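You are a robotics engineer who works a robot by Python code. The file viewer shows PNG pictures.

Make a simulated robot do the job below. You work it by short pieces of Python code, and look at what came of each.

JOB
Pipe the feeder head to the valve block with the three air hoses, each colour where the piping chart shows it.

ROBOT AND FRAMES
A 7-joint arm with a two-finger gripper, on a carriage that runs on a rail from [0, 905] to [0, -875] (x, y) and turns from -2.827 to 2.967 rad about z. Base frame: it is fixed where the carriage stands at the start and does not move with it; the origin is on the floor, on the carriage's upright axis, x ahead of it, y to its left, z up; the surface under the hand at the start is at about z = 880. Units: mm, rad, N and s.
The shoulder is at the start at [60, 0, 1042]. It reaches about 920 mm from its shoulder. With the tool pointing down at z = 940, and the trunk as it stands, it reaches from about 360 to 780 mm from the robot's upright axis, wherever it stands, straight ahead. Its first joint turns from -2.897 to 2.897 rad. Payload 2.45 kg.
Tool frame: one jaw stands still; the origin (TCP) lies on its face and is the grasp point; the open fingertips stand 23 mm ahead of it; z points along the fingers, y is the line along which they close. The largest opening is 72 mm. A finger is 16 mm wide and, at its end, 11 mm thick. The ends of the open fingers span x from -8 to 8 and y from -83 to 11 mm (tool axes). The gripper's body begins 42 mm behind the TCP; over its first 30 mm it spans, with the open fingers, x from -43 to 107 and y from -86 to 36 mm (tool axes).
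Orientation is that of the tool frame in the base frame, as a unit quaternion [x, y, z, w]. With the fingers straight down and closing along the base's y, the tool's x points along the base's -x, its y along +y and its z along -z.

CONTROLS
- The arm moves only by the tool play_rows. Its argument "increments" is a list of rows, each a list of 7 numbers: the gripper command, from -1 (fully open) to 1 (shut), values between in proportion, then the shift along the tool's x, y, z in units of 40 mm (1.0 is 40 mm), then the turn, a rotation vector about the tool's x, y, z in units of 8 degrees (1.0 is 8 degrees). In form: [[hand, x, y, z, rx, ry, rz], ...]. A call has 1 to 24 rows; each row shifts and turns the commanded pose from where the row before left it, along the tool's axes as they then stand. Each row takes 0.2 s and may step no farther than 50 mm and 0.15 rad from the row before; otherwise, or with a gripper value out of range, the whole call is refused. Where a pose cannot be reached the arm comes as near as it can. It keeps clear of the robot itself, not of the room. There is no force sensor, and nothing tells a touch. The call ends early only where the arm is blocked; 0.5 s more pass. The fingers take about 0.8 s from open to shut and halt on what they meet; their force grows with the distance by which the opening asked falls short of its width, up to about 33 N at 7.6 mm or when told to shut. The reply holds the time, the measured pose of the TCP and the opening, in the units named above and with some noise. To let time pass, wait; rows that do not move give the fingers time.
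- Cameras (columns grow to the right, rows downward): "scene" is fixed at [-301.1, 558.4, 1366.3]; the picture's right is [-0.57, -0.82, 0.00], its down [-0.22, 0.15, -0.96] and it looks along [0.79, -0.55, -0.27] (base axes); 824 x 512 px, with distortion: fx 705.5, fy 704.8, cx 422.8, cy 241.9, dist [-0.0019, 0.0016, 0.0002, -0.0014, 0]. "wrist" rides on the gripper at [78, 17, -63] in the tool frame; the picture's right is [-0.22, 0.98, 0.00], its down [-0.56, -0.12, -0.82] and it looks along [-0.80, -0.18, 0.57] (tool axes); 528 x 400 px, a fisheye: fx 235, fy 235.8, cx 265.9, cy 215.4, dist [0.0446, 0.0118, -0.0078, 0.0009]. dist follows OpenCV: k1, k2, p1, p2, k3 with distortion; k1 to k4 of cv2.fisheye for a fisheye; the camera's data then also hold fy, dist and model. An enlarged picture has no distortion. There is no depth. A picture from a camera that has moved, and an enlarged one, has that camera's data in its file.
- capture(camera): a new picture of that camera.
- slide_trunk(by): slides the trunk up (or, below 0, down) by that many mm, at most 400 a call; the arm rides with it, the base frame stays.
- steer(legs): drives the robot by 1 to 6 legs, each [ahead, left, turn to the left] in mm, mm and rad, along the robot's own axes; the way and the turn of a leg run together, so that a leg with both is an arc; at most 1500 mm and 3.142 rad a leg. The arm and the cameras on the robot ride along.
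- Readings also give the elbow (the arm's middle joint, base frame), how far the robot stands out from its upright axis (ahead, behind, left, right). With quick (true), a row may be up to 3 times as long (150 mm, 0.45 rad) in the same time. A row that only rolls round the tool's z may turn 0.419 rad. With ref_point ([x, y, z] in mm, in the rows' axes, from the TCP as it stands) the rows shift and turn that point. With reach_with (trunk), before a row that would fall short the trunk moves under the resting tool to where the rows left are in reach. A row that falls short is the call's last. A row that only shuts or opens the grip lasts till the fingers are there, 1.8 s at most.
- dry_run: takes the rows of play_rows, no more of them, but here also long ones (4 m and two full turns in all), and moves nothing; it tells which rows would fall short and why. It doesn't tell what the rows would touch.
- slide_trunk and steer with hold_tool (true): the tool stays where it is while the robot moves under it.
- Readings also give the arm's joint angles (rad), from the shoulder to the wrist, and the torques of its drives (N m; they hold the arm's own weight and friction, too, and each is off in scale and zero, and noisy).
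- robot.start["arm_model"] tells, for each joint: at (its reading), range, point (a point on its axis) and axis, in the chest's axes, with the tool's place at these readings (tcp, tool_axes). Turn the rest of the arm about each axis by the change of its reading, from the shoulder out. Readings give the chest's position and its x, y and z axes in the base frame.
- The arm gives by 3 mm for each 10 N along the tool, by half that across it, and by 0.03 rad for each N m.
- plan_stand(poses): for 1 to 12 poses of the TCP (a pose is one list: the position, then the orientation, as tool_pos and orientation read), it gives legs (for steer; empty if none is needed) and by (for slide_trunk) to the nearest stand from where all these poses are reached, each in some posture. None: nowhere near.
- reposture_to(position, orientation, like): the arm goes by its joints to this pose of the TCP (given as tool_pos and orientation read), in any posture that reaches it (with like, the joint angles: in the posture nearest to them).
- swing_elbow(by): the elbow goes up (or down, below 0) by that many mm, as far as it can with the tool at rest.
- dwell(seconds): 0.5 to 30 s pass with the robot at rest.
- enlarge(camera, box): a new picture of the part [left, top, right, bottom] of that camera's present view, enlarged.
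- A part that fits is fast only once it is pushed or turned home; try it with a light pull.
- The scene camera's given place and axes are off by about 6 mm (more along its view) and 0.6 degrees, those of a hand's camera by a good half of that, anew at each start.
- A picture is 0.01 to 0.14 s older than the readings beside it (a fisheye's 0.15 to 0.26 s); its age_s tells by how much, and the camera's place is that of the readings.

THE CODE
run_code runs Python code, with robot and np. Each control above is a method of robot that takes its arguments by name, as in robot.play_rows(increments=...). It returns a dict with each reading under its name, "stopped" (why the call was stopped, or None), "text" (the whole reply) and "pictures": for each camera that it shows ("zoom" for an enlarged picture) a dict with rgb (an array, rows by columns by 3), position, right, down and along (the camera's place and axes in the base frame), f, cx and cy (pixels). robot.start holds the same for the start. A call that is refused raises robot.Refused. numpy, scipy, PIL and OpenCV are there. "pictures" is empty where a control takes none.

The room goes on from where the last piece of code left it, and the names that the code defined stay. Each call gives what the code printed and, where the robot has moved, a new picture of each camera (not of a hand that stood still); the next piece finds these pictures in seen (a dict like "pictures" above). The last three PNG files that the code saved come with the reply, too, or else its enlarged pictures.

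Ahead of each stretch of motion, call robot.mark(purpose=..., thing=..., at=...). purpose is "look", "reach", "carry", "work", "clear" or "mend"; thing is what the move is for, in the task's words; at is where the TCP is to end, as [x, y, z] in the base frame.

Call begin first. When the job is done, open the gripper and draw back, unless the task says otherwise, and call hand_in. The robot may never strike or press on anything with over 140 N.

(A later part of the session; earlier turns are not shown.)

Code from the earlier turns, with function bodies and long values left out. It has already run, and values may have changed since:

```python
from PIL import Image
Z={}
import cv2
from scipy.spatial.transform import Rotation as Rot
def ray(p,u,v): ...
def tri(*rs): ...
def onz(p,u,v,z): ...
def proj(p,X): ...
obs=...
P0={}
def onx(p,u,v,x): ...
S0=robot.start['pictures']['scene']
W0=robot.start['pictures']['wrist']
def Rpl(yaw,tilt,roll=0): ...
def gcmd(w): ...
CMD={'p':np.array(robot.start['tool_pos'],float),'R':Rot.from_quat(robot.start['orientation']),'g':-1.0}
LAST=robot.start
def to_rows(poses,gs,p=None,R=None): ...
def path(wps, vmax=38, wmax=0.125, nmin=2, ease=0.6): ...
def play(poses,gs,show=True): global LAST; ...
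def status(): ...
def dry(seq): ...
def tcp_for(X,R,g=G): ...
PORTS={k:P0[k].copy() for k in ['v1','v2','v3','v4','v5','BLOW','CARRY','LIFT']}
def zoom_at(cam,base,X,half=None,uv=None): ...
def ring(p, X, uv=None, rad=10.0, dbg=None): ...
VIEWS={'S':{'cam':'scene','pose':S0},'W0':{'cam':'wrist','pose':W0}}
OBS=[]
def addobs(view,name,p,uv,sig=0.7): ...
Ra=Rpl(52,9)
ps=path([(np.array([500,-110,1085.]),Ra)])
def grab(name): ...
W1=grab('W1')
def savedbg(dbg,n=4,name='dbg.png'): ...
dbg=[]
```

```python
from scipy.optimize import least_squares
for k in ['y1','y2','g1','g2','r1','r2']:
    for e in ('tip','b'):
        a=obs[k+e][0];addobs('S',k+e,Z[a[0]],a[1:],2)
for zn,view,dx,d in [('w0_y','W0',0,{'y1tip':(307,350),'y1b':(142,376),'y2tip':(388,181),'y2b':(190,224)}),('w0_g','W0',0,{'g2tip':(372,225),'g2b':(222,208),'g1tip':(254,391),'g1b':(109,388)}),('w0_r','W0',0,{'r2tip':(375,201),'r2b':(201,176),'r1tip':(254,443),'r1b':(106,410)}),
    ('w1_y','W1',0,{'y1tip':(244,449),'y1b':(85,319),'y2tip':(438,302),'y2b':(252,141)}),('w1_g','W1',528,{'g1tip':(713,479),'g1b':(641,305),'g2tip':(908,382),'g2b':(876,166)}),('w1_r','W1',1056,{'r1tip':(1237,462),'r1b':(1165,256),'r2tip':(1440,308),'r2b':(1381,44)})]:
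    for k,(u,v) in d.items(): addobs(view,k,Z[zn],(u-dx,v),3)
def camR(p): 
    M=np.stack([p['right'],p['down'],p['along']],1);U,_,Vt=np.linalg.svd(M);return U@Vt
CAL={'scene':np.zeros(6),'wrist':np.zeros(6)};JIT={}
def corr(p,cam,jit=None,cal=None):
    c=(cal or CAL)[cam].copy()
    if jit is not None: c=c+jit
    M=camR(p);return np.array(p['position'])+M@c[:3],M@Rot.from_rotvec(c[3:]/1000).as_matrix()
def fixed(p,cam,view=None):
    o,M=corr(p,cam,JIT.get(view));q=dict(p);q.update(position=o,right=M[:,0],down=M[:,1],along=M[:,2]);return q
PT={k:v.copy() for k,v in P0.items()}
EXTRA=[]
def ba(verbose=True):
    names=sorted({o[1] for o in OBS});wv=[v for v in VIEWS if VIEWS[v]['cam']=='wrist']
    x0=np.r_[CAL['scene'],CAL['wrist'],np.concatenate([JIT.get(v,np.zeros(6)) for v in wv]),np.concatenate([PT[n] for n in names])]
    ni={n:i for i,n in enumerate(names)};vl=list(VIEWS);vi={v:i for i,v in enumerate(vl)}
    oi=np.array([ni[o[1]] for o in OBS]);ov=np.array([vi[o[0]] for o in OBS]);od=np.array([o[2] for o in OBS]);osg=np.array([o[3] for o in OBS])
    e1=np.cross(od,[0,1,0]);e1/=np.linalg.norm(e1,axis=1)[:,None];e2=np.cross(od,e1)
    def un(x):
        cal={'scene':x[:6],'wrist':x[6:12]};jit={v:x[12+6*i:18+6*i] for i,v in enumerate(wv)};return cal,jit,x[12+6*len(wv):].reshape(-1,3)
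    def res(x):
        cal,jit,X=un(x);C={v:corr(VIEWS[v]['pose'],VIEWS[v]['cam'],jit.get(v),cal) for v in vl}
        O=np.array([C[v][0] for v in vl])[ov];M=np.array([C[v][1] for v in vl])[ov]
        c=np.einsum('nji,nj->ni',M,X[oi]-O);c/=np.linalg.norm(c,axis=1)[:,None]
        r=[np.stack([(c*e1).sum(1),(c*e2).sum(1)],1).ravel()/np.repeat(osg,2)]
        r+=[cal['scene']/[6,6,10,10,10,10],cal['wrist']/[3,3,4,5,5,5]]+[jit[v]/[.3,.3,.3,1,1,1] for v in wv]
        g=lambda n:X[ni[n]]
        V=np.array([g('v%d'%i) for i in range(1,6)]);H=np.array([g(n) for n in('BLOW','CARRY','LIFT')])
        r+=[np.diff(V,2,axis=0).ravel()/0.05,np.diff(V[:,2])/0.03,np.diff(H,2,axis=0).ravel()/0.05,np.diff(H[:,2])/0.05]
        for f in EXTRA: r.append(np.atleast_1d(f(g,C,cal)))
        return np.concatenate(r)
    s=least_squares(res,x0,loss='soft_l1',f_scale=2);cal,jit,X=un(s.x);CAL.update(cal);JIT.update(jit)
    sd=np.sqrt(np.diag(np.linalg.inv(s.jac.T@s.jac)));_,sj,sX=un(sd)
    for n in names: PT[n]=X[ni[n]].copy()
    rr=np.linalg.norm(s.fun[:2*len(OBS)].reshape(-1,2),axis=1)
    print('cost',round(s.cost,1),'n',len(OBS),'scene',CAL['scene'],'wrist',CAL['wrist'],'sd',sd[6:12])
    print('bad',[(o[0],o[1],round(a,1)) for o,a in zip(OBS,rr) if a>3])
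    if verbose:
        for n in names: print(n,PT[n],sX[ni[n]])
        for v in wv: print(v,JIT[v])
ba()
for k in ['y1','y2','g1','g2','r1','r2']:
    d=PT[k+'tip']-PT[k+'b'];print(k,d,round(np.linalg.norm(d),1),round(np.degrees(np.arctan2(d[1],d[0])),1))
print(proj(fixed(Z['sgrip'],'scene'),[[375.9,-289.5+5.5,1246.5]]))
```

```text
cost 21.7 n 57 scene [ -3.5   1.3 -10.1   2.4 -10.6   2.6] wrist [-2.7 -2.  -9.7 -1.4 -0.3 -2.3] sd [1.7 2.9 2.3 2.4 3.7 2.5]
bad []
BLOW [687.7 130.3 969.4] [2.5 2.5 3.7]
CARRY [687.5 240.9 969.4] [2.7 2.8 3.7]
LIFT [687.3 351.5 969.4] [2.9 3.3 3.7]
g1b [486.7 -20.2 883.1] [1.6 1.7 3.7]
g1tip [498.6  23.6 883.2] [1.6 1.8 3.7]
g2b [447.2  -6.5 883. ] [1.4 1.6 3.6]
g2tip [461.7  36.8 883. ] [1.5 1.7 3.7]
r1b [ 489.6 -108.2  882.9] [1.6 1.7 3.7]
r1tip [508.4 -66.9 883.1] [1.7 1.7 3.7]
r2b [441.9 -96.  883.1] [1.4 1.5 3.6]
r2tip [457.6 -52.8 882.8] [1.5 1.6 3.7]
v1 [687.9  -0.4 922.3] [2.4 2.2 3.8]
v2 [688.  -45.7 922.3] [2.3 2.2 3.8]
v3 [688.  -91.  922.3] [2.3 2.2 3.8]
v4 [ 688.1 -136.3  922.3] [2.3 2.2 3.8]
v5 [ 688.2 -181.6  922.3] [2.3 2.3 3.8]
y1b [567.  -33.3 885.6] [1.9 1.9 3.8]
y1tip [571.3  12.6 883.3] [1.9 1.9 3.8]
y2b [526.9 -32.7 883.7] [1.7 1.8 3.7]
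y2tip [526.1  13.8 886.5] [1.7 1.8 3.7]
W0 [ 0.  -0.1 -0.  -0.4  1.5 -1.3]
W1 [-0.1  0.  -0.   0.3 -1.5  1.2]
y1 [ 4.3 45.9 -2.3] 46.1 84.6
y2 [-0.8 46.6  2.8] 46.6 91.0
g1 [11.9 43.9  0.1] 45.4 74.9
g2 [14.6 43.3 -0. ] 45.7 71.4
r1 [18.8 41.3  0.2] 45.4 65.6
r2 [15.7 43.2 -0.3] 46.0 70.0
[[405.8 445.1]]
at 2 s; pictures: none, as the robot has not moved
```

```python
Z['f1']=robot.enlarge(camera='wrist',box=[150,165,220,235])['pictures']['zoom']
Z['f2']=robot.enlarge(camera='wrist',box=[255,150,325,220])['pictures']['zoom']
def toolpose(view):
    # tool pose that belongs to a view's nominal camera pose
    p=VIEWS[view]['pose'];Rt=camR(p)@RCT.T;return np.array(p['position'])-Rt@PCT,Rot.from_matrix(Rt)
RCT=(Rot.from_matrix([Rot.from_quat(robot.start['orientation']).inv().as_matrix()@camR(W0),VIEWS['W1']['tool'][1].inv().as_matrix()@camR(W1)]).mean()).as_matrix()
PCT=np.array([78,17.5,-62.8])
def overlay(p,polys,scale=1):
    im=cv2.resize(p['rgb'],None,fx=scale,fy=scale,interpolation=cv2.INTER_CUBIC)
    for P_,col in polys:
        q=(proj(p,P_)+0.5)*scale-0.5
        if len(q)==1: cv2.drawMarker(im,tuple(int(round(a)) for a in q[0]),col,cv2.MARKER_CROSS,14,1)
        else: cv2.polylines(im,[np.round(q*16).astype(np.int32)],False,col,1,cv2.LINE_AA,4)
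    return im
def fingers(view,gap):
    t,R=toolpose(view);out=[]
    for y in (0,-gap): out.append((t+R.apply([[8,y,-20],[8,y,23],[-8,y,23],[-8,y,-20]]),(255,255,0)))
    return out
ims=[]
for k in('f1','f2'):
    p=fixed(Z[k],'wrist');p['rgb']=np.clip(p['rgb']*1.6,0,255).astype(np.uint8)
    a=overlay(p,fingers('W1',44.5));q=dict(Z[k]);q['rgb']=a
    ims.append(overlay(q,[(P_,(255,0,0)) for P_,c in fingers('W1',44.5)],1.5))
Image.fromarray(np.hstack(ims)).save('a.png')
p=robot.enlarge(camera='scene',box=[440,165,580,265])['pictures']['zoom'];Z['s1']=p
Image.fromarray(overlay(fixed(p,'scene'),fingers('W1',44.5),1.5)).save('b.png')
```

```text
at 2 s; pictures: a.png, b.png
```

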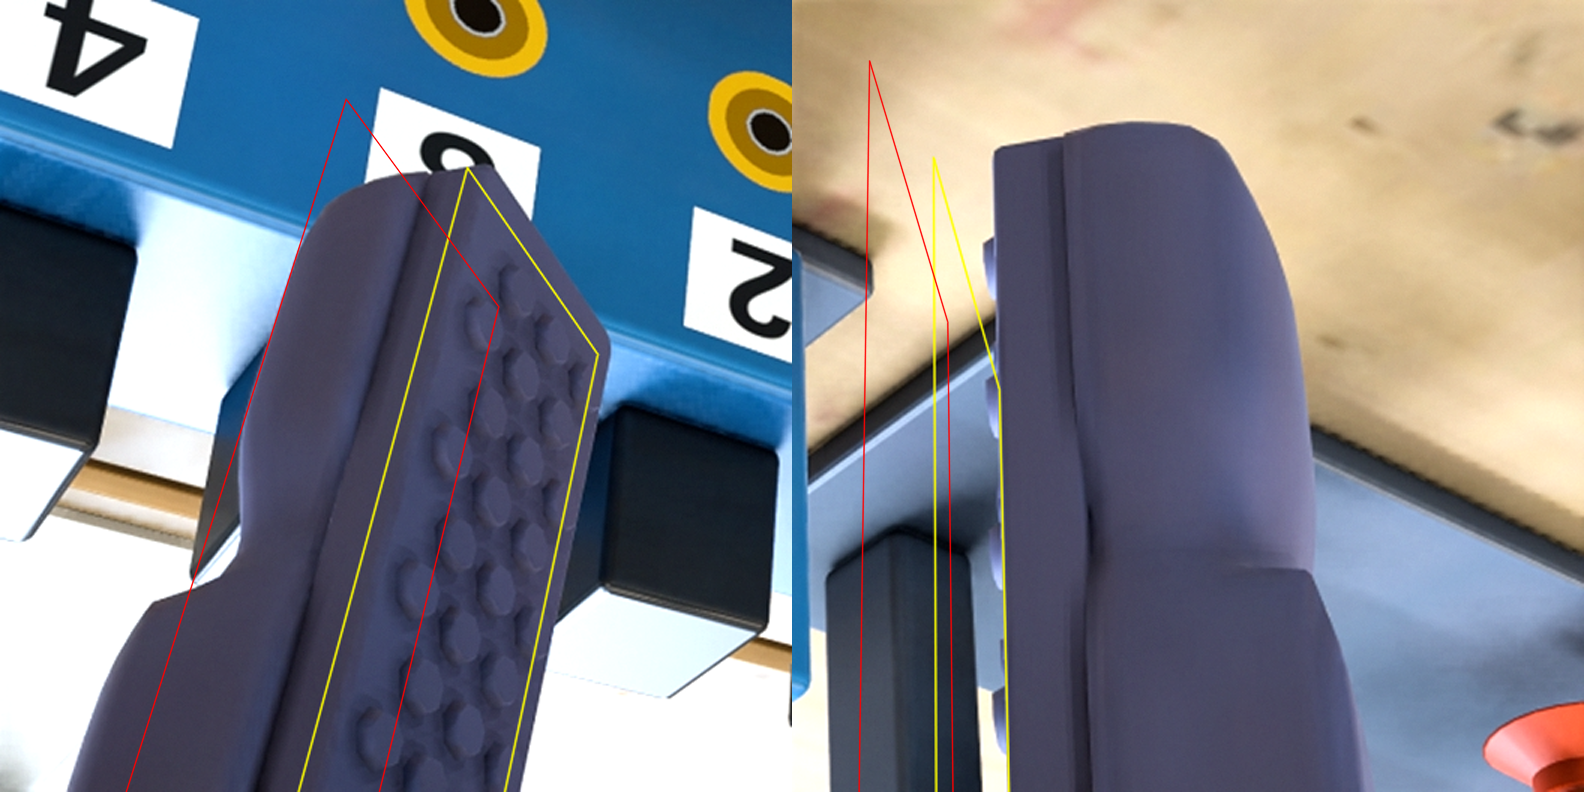

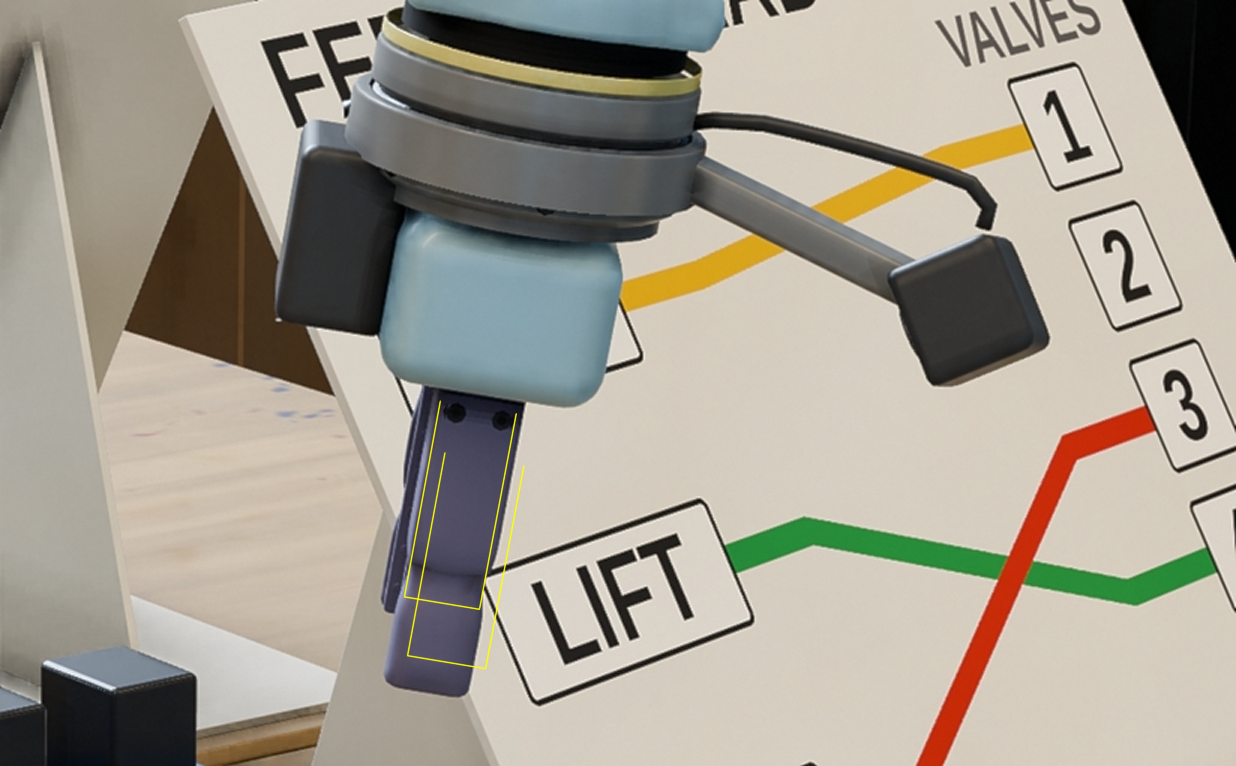

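```python
def known(view,p,uv,X,sig):
    c=np.array([(uv[0]-p['cx'])/p['f'],(uv[1]-p['cy'])/p['f'],1]);c/=np.linalg.norm(c);X=np.array(X,float)
    def f(g,C,cal):
        o,M=C[view] if view=='S' else corr(VIEWS[view]['pose'],'wrist',None,cal)
        return np.cross(X-o,M@c)/sig
    EXTRA.append(f)
t1,R1=toolpose('W1');t0,R0_=toolpose('W0')
known('W1',Z['f2'],(135.3,98),t1+R1.apply([7.7,0.7,23]),0.7)
known('W1',Z['f1'],(326,110.5),t1+R1.apply([7.7,-45.2,23]),0.7)
known('W1',Z['f1'],(408,226),t1+R1.apply([-7.7,-45.2,23]),0.7)
known('W0',Z['fing'],(203,178),t0+R0_.apply([7.7,-72.5,23]),0.8)
known('S',Z['s1'],(427/1.5,691/1.5),t1+R1.apply([0,8,23]),0.8)
known('S',Z['sgrip'],(402,452),t0+R0_.apply([0,7,23]),0.8)
ba()
```

```text
cost 28.3 n 57 scene [-3.2 -3.9 -5.5  0.2 -8.4  2. ] wrist [ -3.3  -1.1 -11.9  -1.7  -4.3  -1.2] sd [0.6 0.5 0.8 2.1 2.8 1.9]
bad []
BLOW [687.  126.4 972. ] [1.4 1.4 1. ]
CARRY [687.2 236.6 972. ] [1.5 1.7 1. ]
LIFT [687.4 346.7 972. ] [1.8 2.  1. ]
g1b [486.1 -23.1 886.5] [1.  0.9 1.2]
g1tip [498.1  20.5 886.5] [1.1 1.  1.2]
g2b [446.9  -9.4 886.5] [0.9 0.9 1.2]
g2tip [461.5  33.6 886.4] [1.  1.1 1.2]
r1b [ 488.7 -110.6  886.4] [1.  0.7 1.2]
r1tip [507.5 -69.6 886.5] [1.1 0.9 1.3]
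r2b [441.2 -98.4 886.7] [0.9 0.7 1.2]
r2tip [457.  -55.4 886.3] [1.  0.9 1.2]
v1 [686.8  -3.7 925. ] [1.3 1.1 1.1]
v2 [686.8 -48.9 925. ] [1.3 1.  1.1]
v3 [686.7 -94.  925. ] [1.3 1.  1.1]
v4 [ 686.6 -139.2  925. ] [1.3 0.9 1.1]
v5 [ 686.6 -184.3  925. ] [1.3 0.9 1.1]
y1b [566.1 -36.3 888.8] [1.1 1.  1.3]
y1tip [570.6   9.3 886.4] [1.2 1.1 1.2]
y2b [526.2 -35.6 887.1] [1.  0.9 1.2]
y2tip [525.5  10.7 889.8] [1.  1.  1.2]
W0 [ 0.1 -0.1  0.1 -0.6  1.2 -1.1]
W1 [-0.   0.1 -0.2  0.5 -1.4  1. ]
at 2 s; pictures: none, as the robot has not moved
```

```python
def on_tool_y(p,uv,t,R,y):
    o,d=ray(p,*uv);o=R.inv().apply(o-t);d=R.inv().apply(d);return o+d*(y-o[1])/d[1]
fs=fixed(Z['s1'],'scene')
print('dark box corner',[on_tool_y(fs,(277/1.5,320/1.5),t1,R1,y) for y in (20,10,0)],'blue body',on_tool_y(fs,(383/1.5,365/1.5),t1,R1,15))
for n,a,b in [('coil1 front top +y',(210,152),(469,316)),('coil1 front top -y',(266,141),(428,321)),('coil5 front top +y',(613,69),(138,362)),('block top +y',(193,247),(503,249)),('block bottom',(198,446),(447,166))]:
    print(n,tri(ray(fixed(Z['valve'],'scene'),*a),ray(fixed(Z['wvalve'],'wrist','W0'),*b)))
def plugpose(k):
    d=PT[k+'tip']-PT[k+'b'];d/=np.linalg.norm(d);return PT[k+'tip']-27*d,np.degrees(np.arctan2(d[1],d[0])),np.degrees(np.arcsin(d[2]))
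c,yaw,pit=plugpose('y1');print(c,yaw,pit)
Rg=Rpl(yaw,10);tg=tcp_for(c,Rg,[0,-10,18]);print(tg)
ps=path([(tg+[0,0,42],Rg)])
r=play(ps,list(np.linspace(CMD['g'],gcmd(28),len(ps)+1)[1:]))
W2=grab('W2')
```

```text
dark box corner [array([-44.3,  20. , -48.7]), array([-44. ,  10. , -46.5]), array([-43.6,   0. , -44.2])] blue body [-22.2  15.  -42.2]
coil1 front top +y (array([708.9,   3. , 993.8]), [1.0892096992888103, 1.0892096992891227])
coil1 front top -y (array([706.1, -19.1, 995.1]), [0.6390952216109597, 0.6390952216108243])
coil5 front top +y (array([ 700.9, -174.6,  998.6]), [0.6742068539322124, 0.674206853932553])
block top +y (array([688.2,  22.8, 967. ]), [0.8606495565431967, 0.8606495565432756])
block bottom (array([690. ,  23.4, 890. ]), [0.8988715401559753, 0.8988715401560033])
[567.9 -17.5 887.8] 84.38125687234948 -2.9163577162812366
[557.7 -19.6 905.5]
t 4.0 pos [557.9, -20.6, 947.8] err [ 0.2 -1.   0.3] roterr mrad [ 0.1  4.5 -2.4] gap 28.2 
 q [0.346, 0.63, 0.335, 1.85, -0.239, 0.801, -1.73] tq [-0.35, -18.66, 1.25, -6.84, -0.01, -0.01, 0.09] elbow [316.6, -78.6, 1351.2] chest [0.8, 0.8, 1042.8]
W2 cam in tool [ 78.3  18.8 -62.1] [-802.2 -173.5  571.2] [-213.5  976.9   -2.9]
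at 4 s; pictures: scene, wrist
```

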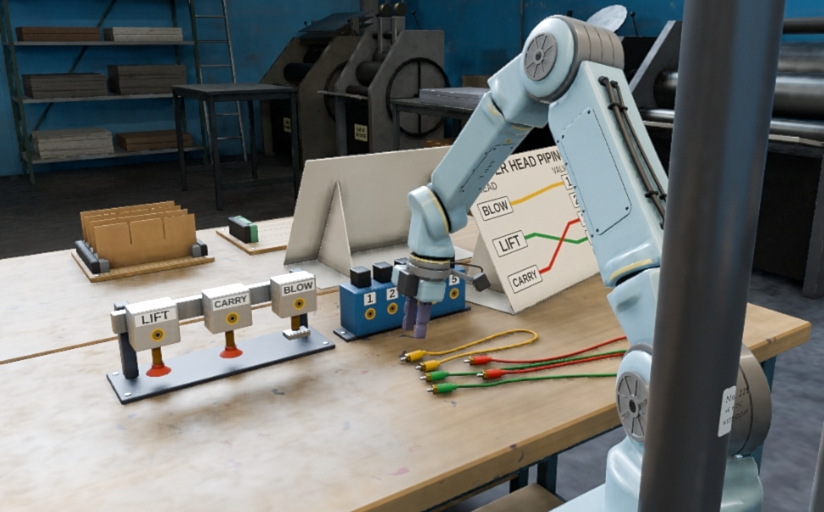

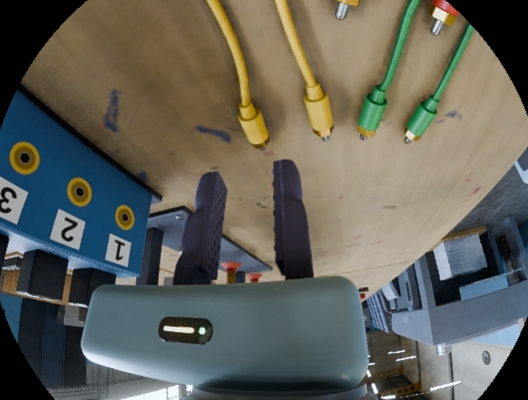

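```python
def vinfo(view):
    t,R=toolpose(view);p,Q=VIEWS[view]['cmd'];print(view,'camera-derived tool minus cmd',t-p,(R*Q.inv()).as_rotvec()*1000)
vinfo('W1');vinfo('W2')
def ports_in(view,names,half=None):
    base=VIEWS[view]['pose'];fb=fixed(base,'wrist');dbg=[]
    for k in names:
        X=PT[k];uv=proj(fb,X)[0];dist=np.linalg.norm(X-fb['position'])
        h=half or int(max(22,235*10/dist*1.6))
        p=zoom_at('wrist',base,X,half=h,uv=uv);pf=fixed(p,'wrist');r=ring(pf,X,uv=proj(pf,X)[0],dbg=dbg)
        if r is not None and r[2]>=66:
            addobs(view,k,p,r[0]);print(k,'off mm',np.round((r[0]-proj(pf,X)[0])/p['f']*dist,2).tolist(),round(r[1],2),r[2])
        else: print(k,'no fit',None if r is None else r[2])
    return dbg
savedbg(ports_in('W2',['v1','v2','v3']),3)
Z['w2_y']=robot.enlarge(camera='wrist',box=[232,70,342,180])['pictures']['zoom']
Z['w2_g']=robot.enlarge(camera='wrist',box=[350,70,450,170])['pictures']['zoom']
Z['s2']=robot.enlarge(camera='scene',box=[365,295,503,381])['pictures']['zoom']
mk=[(PT[k+e],(255,0,0)) for k in('y1','y2','g1','g2') for e in('tip','b')]
Image.fromarray(np.hstack([overlay(fixed(Z[k],'wrist'),mk+fingers('W2',28.2),1.5) for k in('w2_y','w2_g')])).save('a.png')
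Image.fromarray(overlay(fixed(Z['s2'],'scene'),mk+fingers('W2',28.2),1.5)).save('b.png')
```

```text
W1 camera-derived tool minus cmd [ 0.7  0.7 -1.4] [ 0.7 -0.  -2.9]
W2 camera-derived tool minus cmd [-1.5 -0.7 -0.1] [4.7 5.1 2.3]
v1 off mm [1.44, -2.15] 10.16 72
v2 off mm [1.26, -2.94] 10.13 72
v3 off mm [1.05, -4.5] 10.15 72
at 4 s; pictures: dbg.png, a.png, b.png
```

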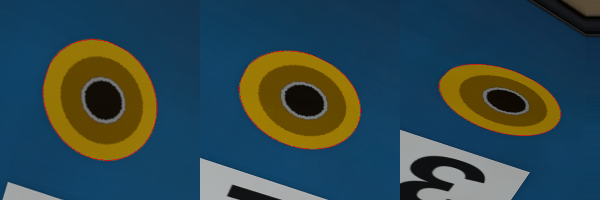

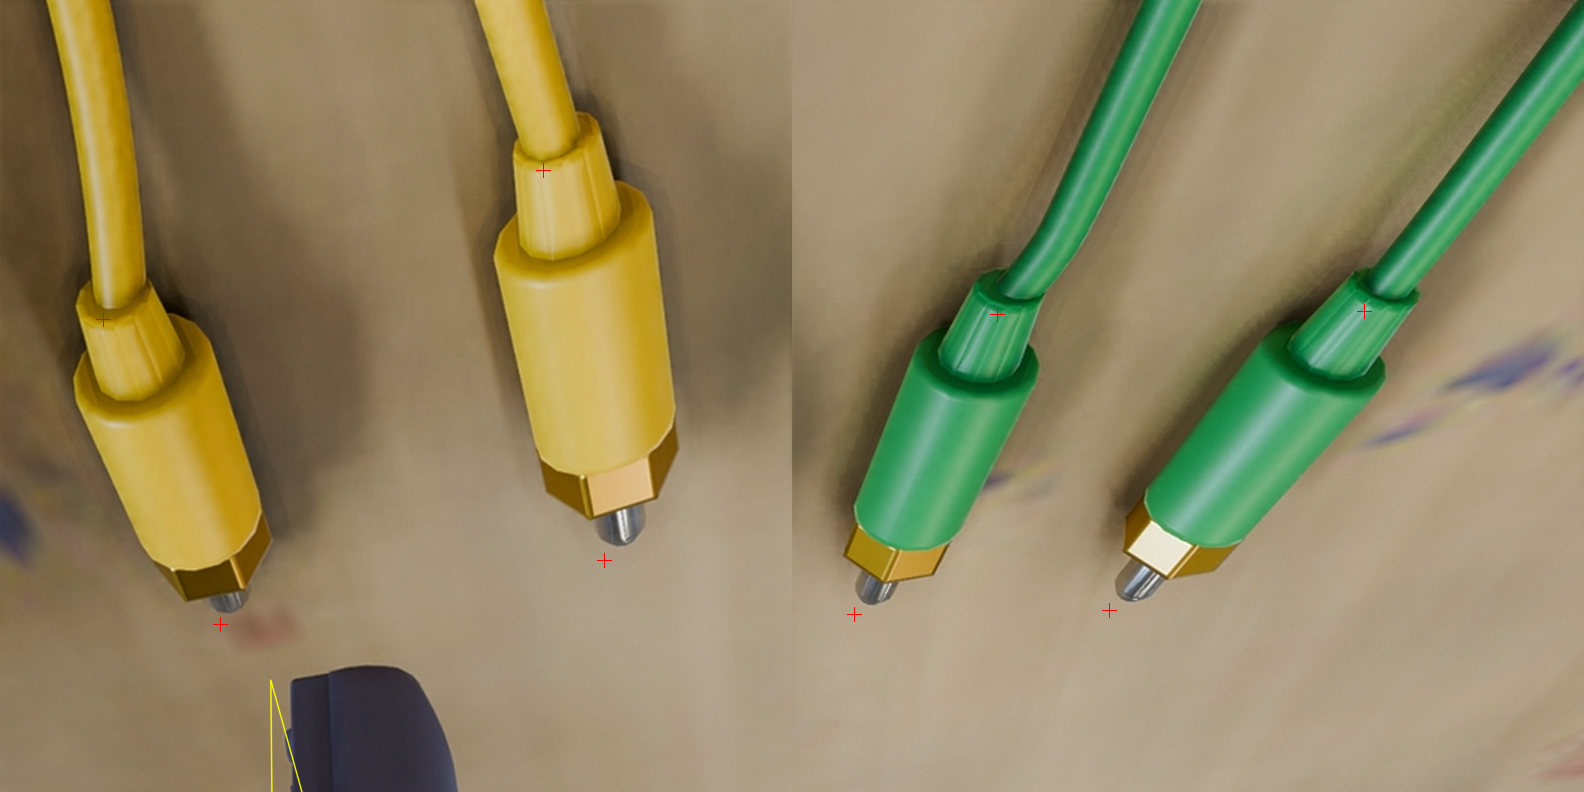

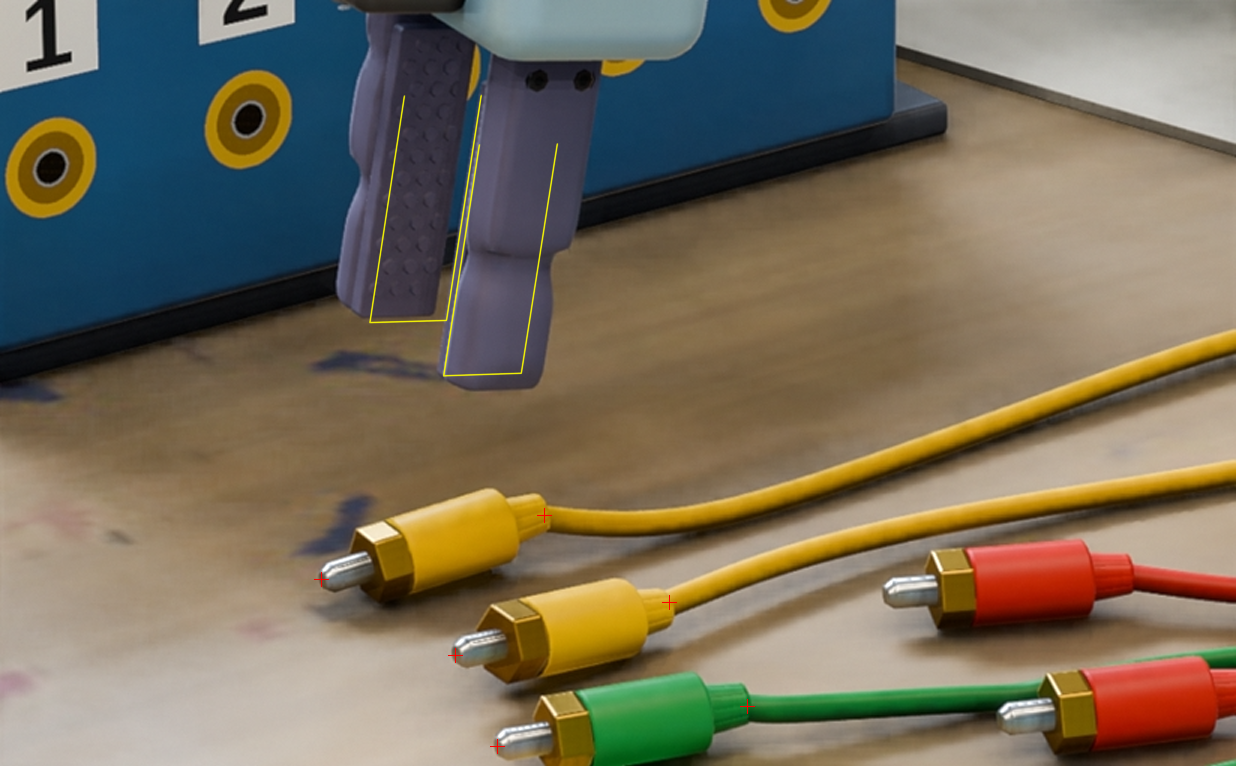

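```python
import inspect
for zn,dx,d in [('w2_y',0,{'y1tip':(231,604),'y1b':(115,296),'y2tip':(623,538),'y2b':(553,139)}),('w2_g',792,{'g1tip':(872,598),'g1b':(1012,288),'g2tip':(1130,595),'g2b':(1387,286)})]:
    for k,(u,v) in d.items(): addobs('W2',k,Z[zn],((u-dx)/1.5,v/1.5),3)
t2,R2=toolpose('W2')
JS=np.array([.7,.7,.7,3,3,3])
TOOLOBS=[]  # (view, cam that saw it, unit ray in that cam, point in tool frame, sigma mm)
def toolobs(view,cam,p,uv,Xt,sig):
    c=np.array([(uv[0]-p['cx'])/p['f'],(uv[1]-p['cy'])/p['f'],1]);TOOLOBS.append((view,cam,c/np.linalg.norm(c),np.array(Xt,float),sig))
EXTRA.clear()
toolobs('W1','wrist',Z['f2'],(135.3,98),[7.7,0.9,23],0.6)
toolobs('W1','wrist',Z['f1'],(326,110.5),[7.7,-45.4,23],0.6)
toolobs('W1','wrist',Z['f1'],(408,226),[-7.7,-45.4,23],0.6)
toolobs('W0','wrist',Z['fing'],(203,178),[7.7,-72.7,23],0.8)
toolobs('W1','scene',Z['s1'],(427/1.5,691/1.5),[0,8,23],0.8)
toolobs('W0','scene',Z['sgrip'],(402,452),[0,7,23],0.8)
toolobs('W2','scene',Z['s2'],(399/1.5,316/1.5),[0,-29,23],0.5)
def tool_of(o,M,cal):
    # true tool pose from the true wrist camera pose
    c=cal['wrist'];M0=M@Rot.from_rotvec(c[3:]/1000).as_matrix().T;o0=o-M0@c[:3];Rt=M0@RCT.T;return o0-Rt@PCT,Rt
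def ba(verbose=True):
    names=sorted({o[1] for o in OBS});wv=[v for v in VIEWS if VIEWS[v]['cam']=='wrist']
    x0=np.r_[CAL['scene'],CAL['wrist'],np.concatenate([JIT.get(v,np.zeros(6)) for v in wv]),np.concatenate([PT[n] for n in names])]
    ni={n:i for i,n in enumerate(names)};vl=list(VIEWS);vi={v:i for i,v in enumerate(vl)}
    oi=np.array([ni[o[1]] for o in OBS]);ov=np.array([vi[o[0]] for o in OBS]);od=np.array([o[2] for o in OBS]);osg=np.array([max(o[3],2.5e-4) if o[0]!='S' else o[3] for o in OBS])
    e1=np.cross(od,[0,1,0]);e1/=np.linalg.norm(e1,axis=1)[:,None];e2=np.cross(od,e1)
    M0=np.array([camR(VIEWS[v]['pose']) for v in vl]);O0=np.array([VIEWS[v]['pose']['position'] for v in vl])
    def un(x):
        cal={'scene':x[:6],'wrist':x[6:12]};jit={v:x[12+6*i:18+6*i] for i,v in enumerate(wv)};return cal,jit,x[12+6*len(wv):].reshape(-1,3)
    def res(x):
        cal,jit,X=un(x);cc=np.array([cal['scene'] if v=='S' else cal['wrist']+jit[v] for v in vl])
        Oa=O0+np.einsum('nij,nj->ni',M0,cc[:,:3]);Ma=M0@Rot.from_rotvec(cc[:,3:]/1000).as_matrix()
        c=np.einsum('nji,nj->ni',Ma[ov],X[oi]-Oa[ov]);c/=np.linalg.norm(c,axis=1)[:,None]
        r=[np.stack([(c*e1).sum(1),(c*e2).sum(1)],1).ravel()/np.repeat(osg,2)]
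        r+=[cal['scene']/[6,6,10,10,10,10],cal['wrist']/[3,3,10,5,5,5]]+[jit[v]/JS for v in wv]
        g=lambda n:X[ni[n]]
        V=np.array([g('v%d'%i) for i in range(1,6)]);H=np.array([g(n) for n in('BLOW','CARRY','LIFT')])
        r+=[np.diff(V,2,axis=0).ravel()/0.05,np.diff(V[:,2])/0.03,np.diff(H,2,axis=0).ravel()/0.05,np.diff(H[:,2])/0.05]
        Rw=Rot.from_rotvec(cal['wrist'][3:]/1000).as_matrix()
        for view,cam,d,Xt,sig in TOOLOBS:
            i=vi[view];Mn=Ma[i]@Rw.T;Rt=Mn@RCT.T;Xw=Oa[i]-Mn@cal['wrist'][:3]+Rt@(Xt-PCT);j=i if cam=='wrist' else vi['S']
            r.append(np.cross(Xw-Oa[j],Ma[j]@d)/sig)
        return np.concatenate(r)
    s=least_squares(res,x0,loss='soft_l1',f_scale=2);cal,jit,X=un(s.x);CAL.update(cal);JIT.update(jit)
    sd=np.sqrt(np.diag(np.linalg.inv(s.jac.T@s.jac)));_,sj,sX=un(sd)
    for n in names: PT[n]=X[ni[n]].copy()
    rr=np.linalg.norm(s.fun[:2*len(OBS)].reshape(-1,2),axis=1)
    print('cost',round(s.cost,1),'n',len(OBS),'scene',CAL['scene'],'wrist',CAL['wrist'],'sd',sd[6:12])
    print('bad',[(o[0],o[1],round(a,1)) for o,a in zip(OBS,rr) if a>3])
    for n in names:
        if verbose or n in('v1','v5','BLOW','LIFT'): print(n,PT[n],sX[ni[n]])
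    for v in (wv if verbose else wv[-2:]): print(v,JIT[v],'true tool - cmd',truetool(v)[0]-VIEWS[v]['cmd'][0] if 'cmd' in VIEWS[v] else '',(truetool(v)[1]*VIEWS[v]['cmd'][1].inv()).as_rotvec()*1000 if 'cmd' in VIEWS[v] else '')
def truetool(v):
    o,M=corr(VIEWS[v]['pose'],'wrist',JIT.get(v));t,Rt=tool_of(o,M,CAL);return t,Rot.from_matrix(Rt)
ba()
print(plugpose('y1'))
# body diameter from the silhouette
pf=fixed(Z['w2_y'],'wrist','W2');c=plugpose('y2')[0];a=ray(pf,515/1.5,360/1.5)[1];b=ray(pf,665/1.5,330/1.5)[1];print('dia',np.arccos(a@b)*np.linalg.norm(c-pf['position']))
```

```text
cost 27.0 n 68 scene [-3.2 -6.1 -3.2 -2.6 -7.6 -0.6] wrist [ -3.7  -0.1 -11.5   3.8  -5.    0.4] sd [0.5 0.5 0.5 2.4 3.  2.6]
bad []
BLOW [686.  125.4 970.7] [1.1 1.1 0.9]
CARRY [686.  235.3 970.7] [1.3 1.3 0.9]
LIFT [686.  345.3 970.7] [1.6 1.5 0.9]
g1b [485.3 -24.  886. ] [0.9 0.8 0.9]
g1tip [496.9  19.5 886.2] [0.9 0.9 0.9]
g2b [445.9 -10.3 886.3] [0.9 0.8 0.9]
g2tip [460.4  32.7 886.2] [1.  0.9 0.9]
r1b [ 487.6 -111.4  886.1] [0.9 0.7 1. ]
r1tip [506.5 -70.4 886.1] [1.  0.8 1. ]
r2b [440.2 -99.  886.6] [0.9 0.7 1. ]
r2tip [456.  -56.2 886.2] [0.9 0.8 1. ]
v1 [685.7  -4.7 923.8] [0.9 0.9 0.9]
v2 [685.7 -49.8 923.8] [0.9 0.9 0.9]
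v3 [685.8 -95.  923.8] [0.9 0.8 0.9]
v4 [ 685.8 -140.1  923.8] [1.  0.8 0.9]
v5 [ 685.8 -185.2  923.8] [1.  0.8 0.9]
y1b [565.2 -37.1 888.1] [0.9 0.8 1. ]
y1tip [569.6   8.3 885.6] [0.9 0.8 0.9]
y2b [525.5 -36.5 886.2] [0.8 0.8 0.9]
y2tip [524.4   9.7 889.3] [0.9 0.8 0.9]
W0 [-0.3 -0.3  0.6 -2.6  1.9 -4.3] true tool - cmd  
W1 [ 0.3 -0.1 -0.5  2.1 -1.7  1.7] true tool - cmd [ 0.2  0.4 -1.5] [-0.   2.2 -5.1]
W2 [-0.2  0.6  0.2  1.3 -2.6  1.4] true tool - cmd [-0.9 -0.5  0.2] [ 3.4  5.7 -0.7]
(array([567. , -18.6, 887.1]), np.float64(84.47343378098067), np.float64(-3.2355029656366106))
dia 13.932726327561546
at 4 s; pictures: none, as the robot has not moved
```

```python
c,yaw,pit=plugpose('y1')
Rg=Rpl(yaw,15);tg=tcp_for(c,Rg,[0,-8.7,18.3]);print(tg)
robot.mark(purpose='reach',thing='yellow hose, plug for valve 1',at=tg.tolist())
ps=path([(tg+[0,0,20],Rg),(tg,Rg)],vmax=12)
r=play(ps+[ps[-1]]*2,[CMD['g']]*(len(ps)+1)+[1.0])
W3=grab('W3');vinfo('W3')
Z['w3']=robot.enlarge(camera='wrist',box=[205,110,325,230])['pictures']['zoom']
Z['s3']=robot.enlarge(camera='scene',box=[365,305,503,391])['pictures']['zoom']
```

```text
[557.9 -22.4 904.8]
t 5.9 pos [557.6, -21.5, 904.8] err [-0.3  0.9  0. ] roterr mrad [-3.4  1.7 -1.8] gap 12.6 
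 q [0.415, 0.726, 0.389, 1.869, -0.169, 0.688, -1.775] tq [-0.71, -19.23, 1.7, -6.5, -0.07, 0.11, 0.07] elbow [337.3, -108.7, 1320.6] chest [0.9, 0.9, 1042.8]
W3 cam in tool [ 77.3  16.9 -62.5] [-800.8 -175.7  572.5] [-215.5  976.5   -1.8]
W3 camera-derived tool minus cmd [0.2 1.8 0.2] [-0.7  1.7  0.7]
at 6 s; pictures: scene, wrist, 063_zoom.png, 064_zoom.png
```

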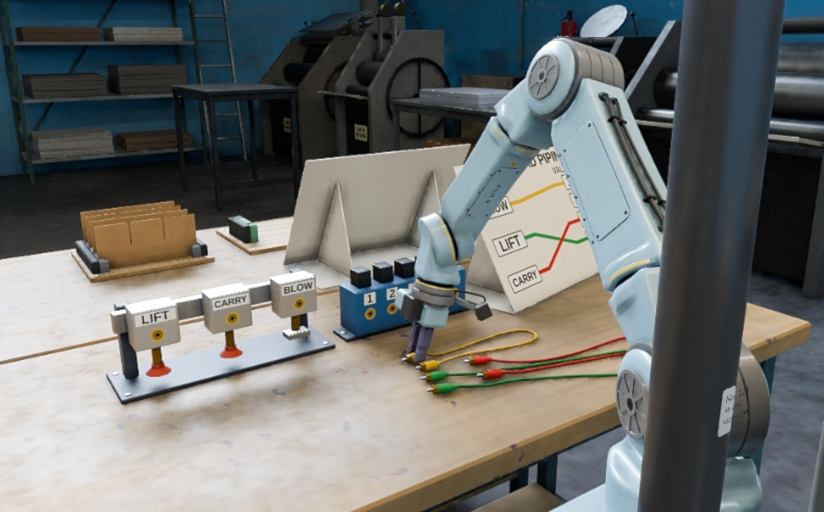

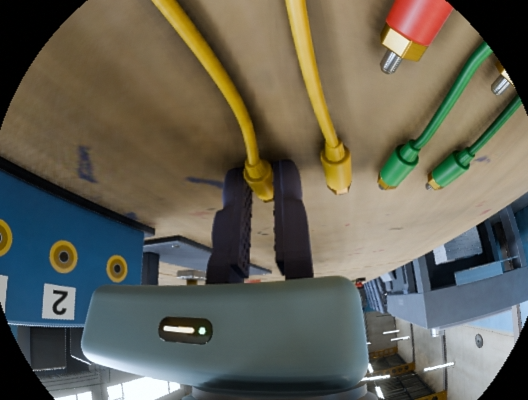

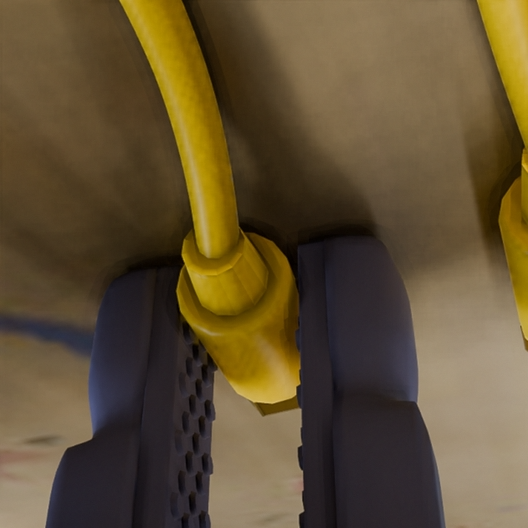

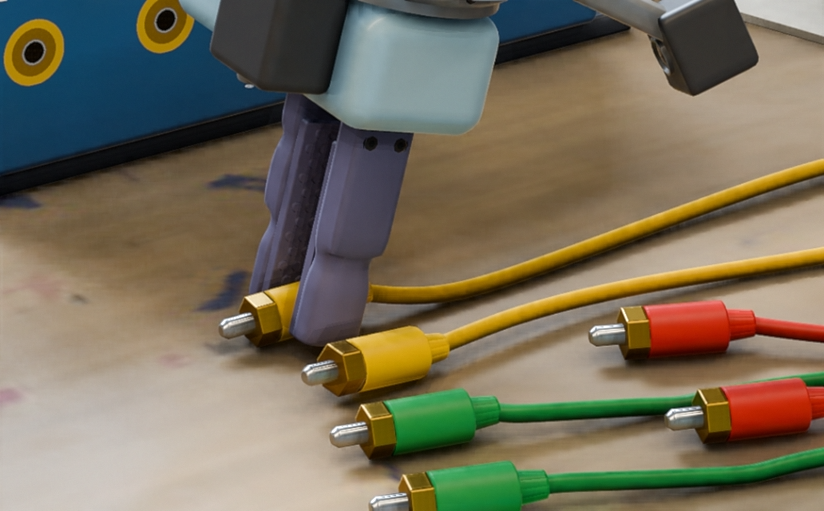

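```python
ports_in('W3',['v1','v2'])
ba(False)
tt,Rt=truetool('W3')
fs=fixed(Z['s3'],'scene')
tipT=on_tool_y(fs,(219.5,329.5),tt,Rt,-6.4);print('tip in tool (scene)',tipT,'from before',Rg.inv().apply(PT['y1tip']-tg),Rg.inv().apply(PT['y1b']-tg))
tipT=Rg.inv().apply(PT['y1tip']-tg);tipT[1]=-6.4
Ri=Rpl(0,18.2);tp=tcp_for(PT['v1']-[22,0,0],Ri,tipT);print(tp)
robot.mark(purpose='carry',thing='yellow hose, plug for valve 1',at=(tp+[32,0,0]).tolist())
ps=path([(tg+[3,2,28],Rpl(yaw-8,15.5)),(np.array([598,-6,946.]),Rpl(25,17.5)),(tp,Ri)],vmax=25)
r=play(ps+[ps[-1]],1.0);print(len(ps))
W4=grab('W4');vinfo('W4')
Z['w4']=robot.enlarge(camera='wrist',box=[205,130,325,250])['pictures']['zoom']
Z['s4']=robot.enlarge(camera='scene',box=[320,272,458,358])['pictures']['zoom']
```

```text
v1 off mm [-2.01, 2.79] 10.33 72
v2 off mm [-3.32, 3.42] 10.39 72
cost 29.6 n 70 scene [-3.5 -5.2 -1.1 -1.3 -7.1  0.5] wrist [ -3.7  -0.3 -11.3   2.7  -5.3   0.6] sd [0.5 0.4 0.5 2.  3.  2.6]
bad []
BLOW [685.9 124.6 971.6] [1.  0.9 0.8]
LIFT [686.1 344.1 971.6] [1.5 1.3 0.8]
v1 [685.7  -5.3 924.9] [0.8 0.8 0.8]
v5 [ 685.6 -185.3  924.8] [0.9 0.8 0.8]
W2 [-0.3  1.2 -0.4  1.5 -3.7 -0. ] true tool - cmd [-0.8 -0.8  1. ] [ 2.6  4.  -1. ]
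W3 [ 0.1 -0.7  0.7  0.1  1.3  2.1] true tool - cmd [-0.1  2.3 -0.7] [0.1 4.1 1.1]
tip in tool (scene) [-23.5  -6.4  24. ] from before [-25.5  -9.   25.8] [17.8 -9.  11.5]
[631.4   1.1 941.4]
t 9.1 pos [631.4, 3.2, 942.1] err [-0.   2.1  0.7] roterr mrad [-2.   2.5 -0.3] gap 12.6 
 q [-0.166, 0.67, -0.229, 1.789, 0.243, 0.464, -0.422] tq [-0.46, -20.11, -2.7, -7.53, -0.26, -0.14, 0.07] elbow [338.7, 38.9, 1334.8] chest [0.9, 0.9, 1042.8]
14
W4 cam in tool [ 78.5  16.5 -62.6] [-799.1 -177.9  574.3] [-218.3  975.9   -1.5]
W4 camera-derived tool minus cmd [-0.4  1.1  0.5] [-0.7  1.9 -0.5]
at 10 s; pictures: scene, wrist, 067_zoom.png, 070_zoom.png, 071_zoom.png
```

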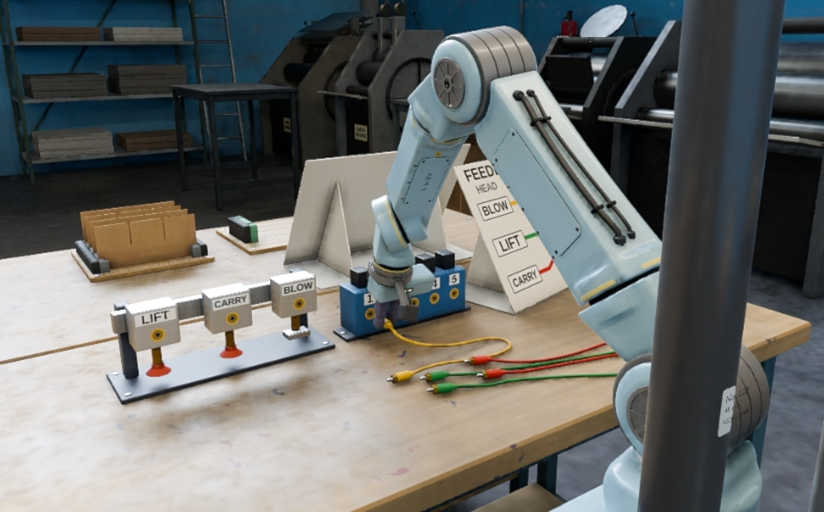

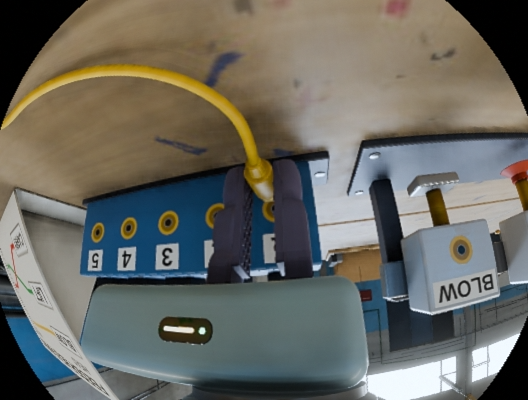

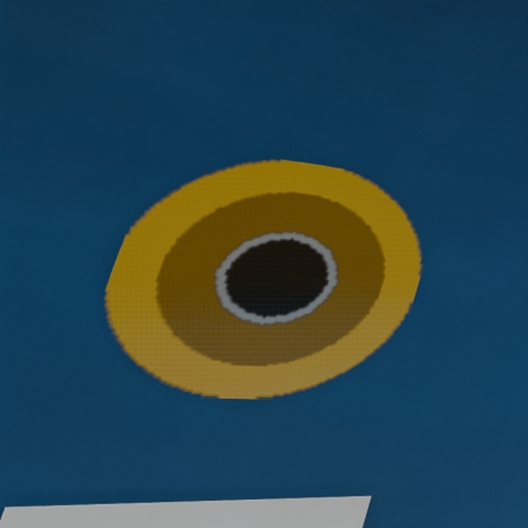

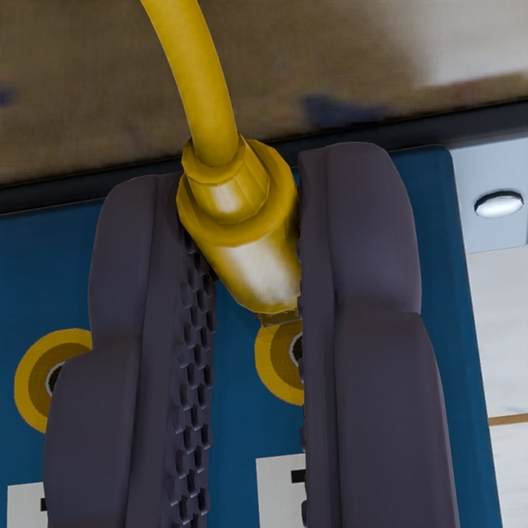

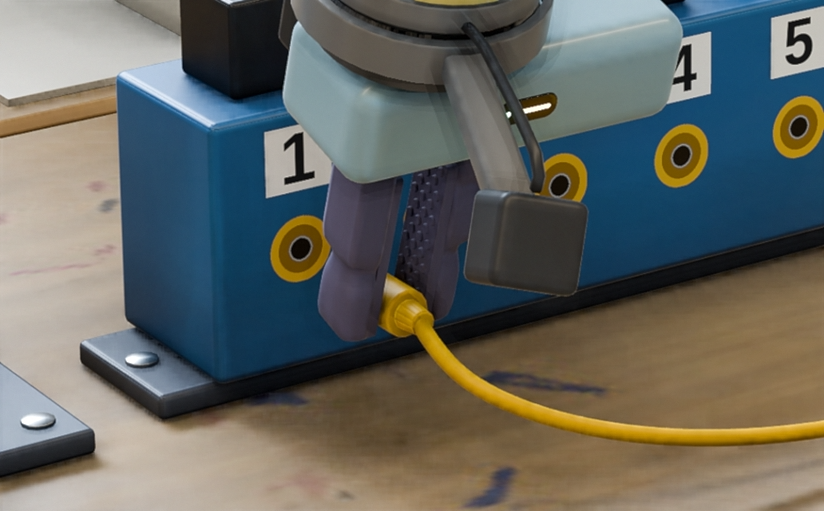

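```python
savedbg(ports_in('W4',['v3','v4','v5','BLOW']),4)
ba(False)
def basis(d):
    d=d/np.linalg.norm(d);a=np.cross([0,0,1.],d) if abs(d[2])<0.9 else np.cross([0,1.,0],d);a/=np.linalg.norm(a);return a,np.cross(d,a)
def circ(c,d,r,n=60):
    a,b=basis(d);t=np.linspace(0,2*np.pi,n);return c+r*(np.cos(t)[:,None]*a+np.sin(t)[:,None]*b)
PM=[(2.4,2.4),(10,2.4),(10,7.5),(16,7),(37.3,7),(38,4.6),(45.6,3.8)]
def plugmodel(tip,d,col=(255,0,0)):
    return [(circ(tip-s*d,d,r),col) for s,r in PM]+[(tip,col)]
def pm(k):
    d=PT[k+'tip']-PT[k+'b'];d/=np.linalg.norm(d);return plugmodel(PT[k+'tip'],d)
A=overlay(fixed(Z['w2_y'],'wrist','W2'),pm('y1')+pm('y2'),2)[150:900,50:1000]
B=overlay(fixed(Z['s2'],'scene'),pm('y1')+pm('y2')+pm('r1'),3)[900:1533,560:2400]
Image.fromarray(A).save('a.png');Image.fromarray(B).save('b.png')
```

```text
v3 off mm [-1.59, -0.44] 10.23 72
v4 off mm [-2.83, -0.58] 10.25 72
v5 no fit None
BLOW off mm [2.91, 1.34] 10.17 72
cost 34.5 n 73 scene [-2.5 -5.5 -1.3 -1.6 -8.   0.5] wrist [ -3.9  -0.3 -11.    2.5  -2.8  -0.7] sd [0.5 0.4 0.5 1.9 2.7 2.2]
bad []
BLOW [685.  125.2 972. ] [0.9 0.8 0.6]
LIFT [684.9 344.6 972. ] [1.4 1.1 0.7]
v1 [685.   -4.6 925.1] [0.7 0.6 0.6]
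v5 [ 684.9 -184.5  925.1] [0.8 0.6 0.6]
W3 [ 0.4 -0.5  0.7 -0.3  2.1  1.5] true tool - cmd [-0.3  2.5 -0.5] [0.3 3.7 2.1]
W4 [-0.2  0.1  1.4 -0.3  3.2 -3. ] true tool - cmd [0.9 1.  0.1] [-2.6  1.8  3.4]
at 10 s; pictures: dbg.png, a.png, b.png
```

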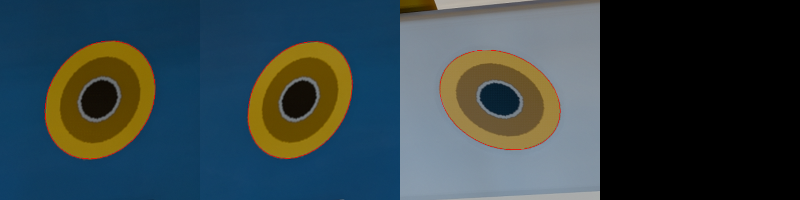

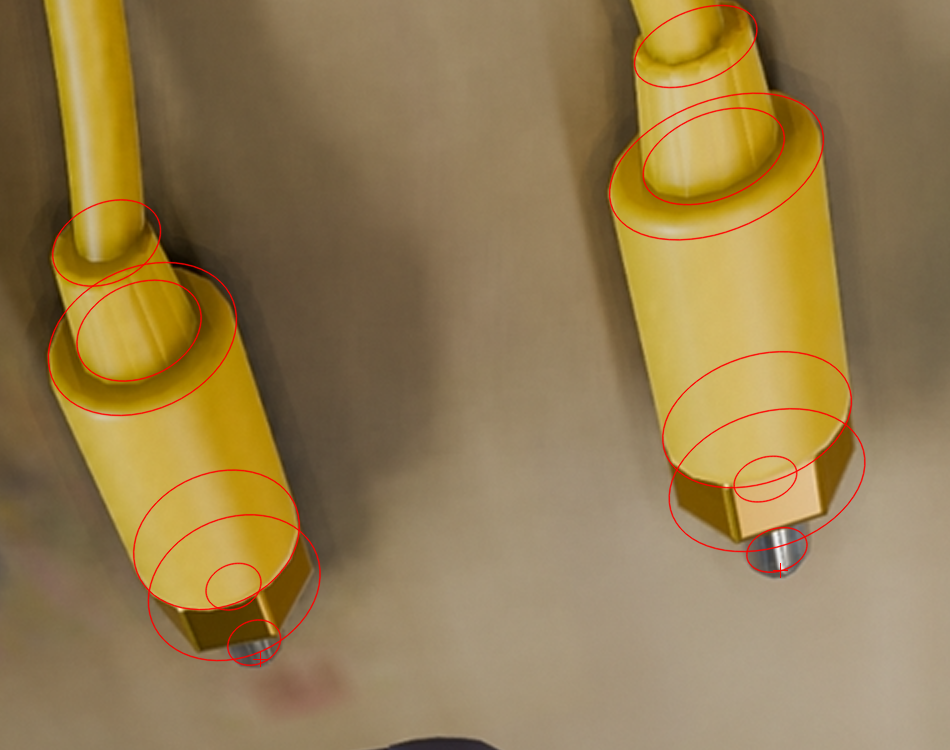

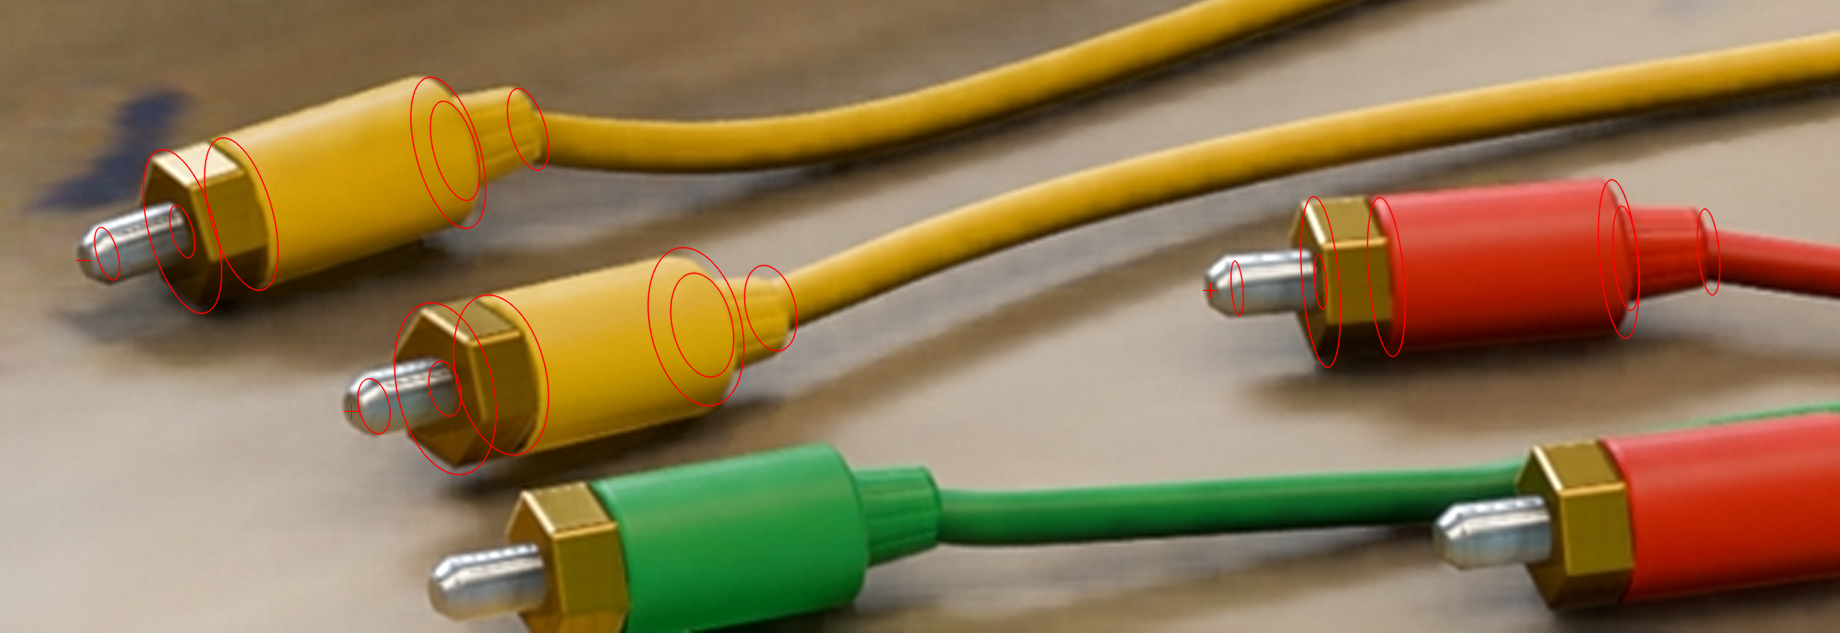

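```python
Z['w4z']=robot.enlarge(camera='wrist',box=[228,148,298,226])['pictures']['zoom']
def inhand(view,par):
    t,R=truetool(view);tip,a,b=par[:3],np.radians(par[3]),np.radians(par[4])
    d=np.array([-np.cos(a)*np.cos(b),np.sin(b),np.sin(a)*np.cos(b)]);return t+R.apply(tip),R.apply(d)
par=np.array([-24.5,-6.4,25,18.2,0])
def show_inhand(view,pw,ps_,par,port=None,sc=2):
    tip,d=inhand(view,par);m=plugmodel(tip,d)
    if port is not None: m=m+[(circ(PT[port],np.array([1.,0,0]),r_),(0,255,255)) for r_ in(3,10.15)]
    pf=fixed(pw,'wrist',view);pf['rgb']=np.clip(pf['rgb']*1.3,0,255).astype(np.uint8)
    A=overlay(pf,m,sc)
    if ps_ is None: return A
    fs=fixed(ps_,'scene');B=overlay(fs,m,4);u,v=proj(fs,tip-22*d)[0]*4
    B=cv2.getRectSubPix(B,(800,A.shape[0]),(float(u),float(v)));return np.hstack([A,B])
Image.fromarray(show_inhand('W4',Z['w4z'],Z['s4'],par,'v1')).save('a.png')
Image.fromarray(show_inhand('W3',Z['w3'],Z['s3'],par)).save('b.png')
```

```text
at 10 s; pictures: a.png, b.png
```

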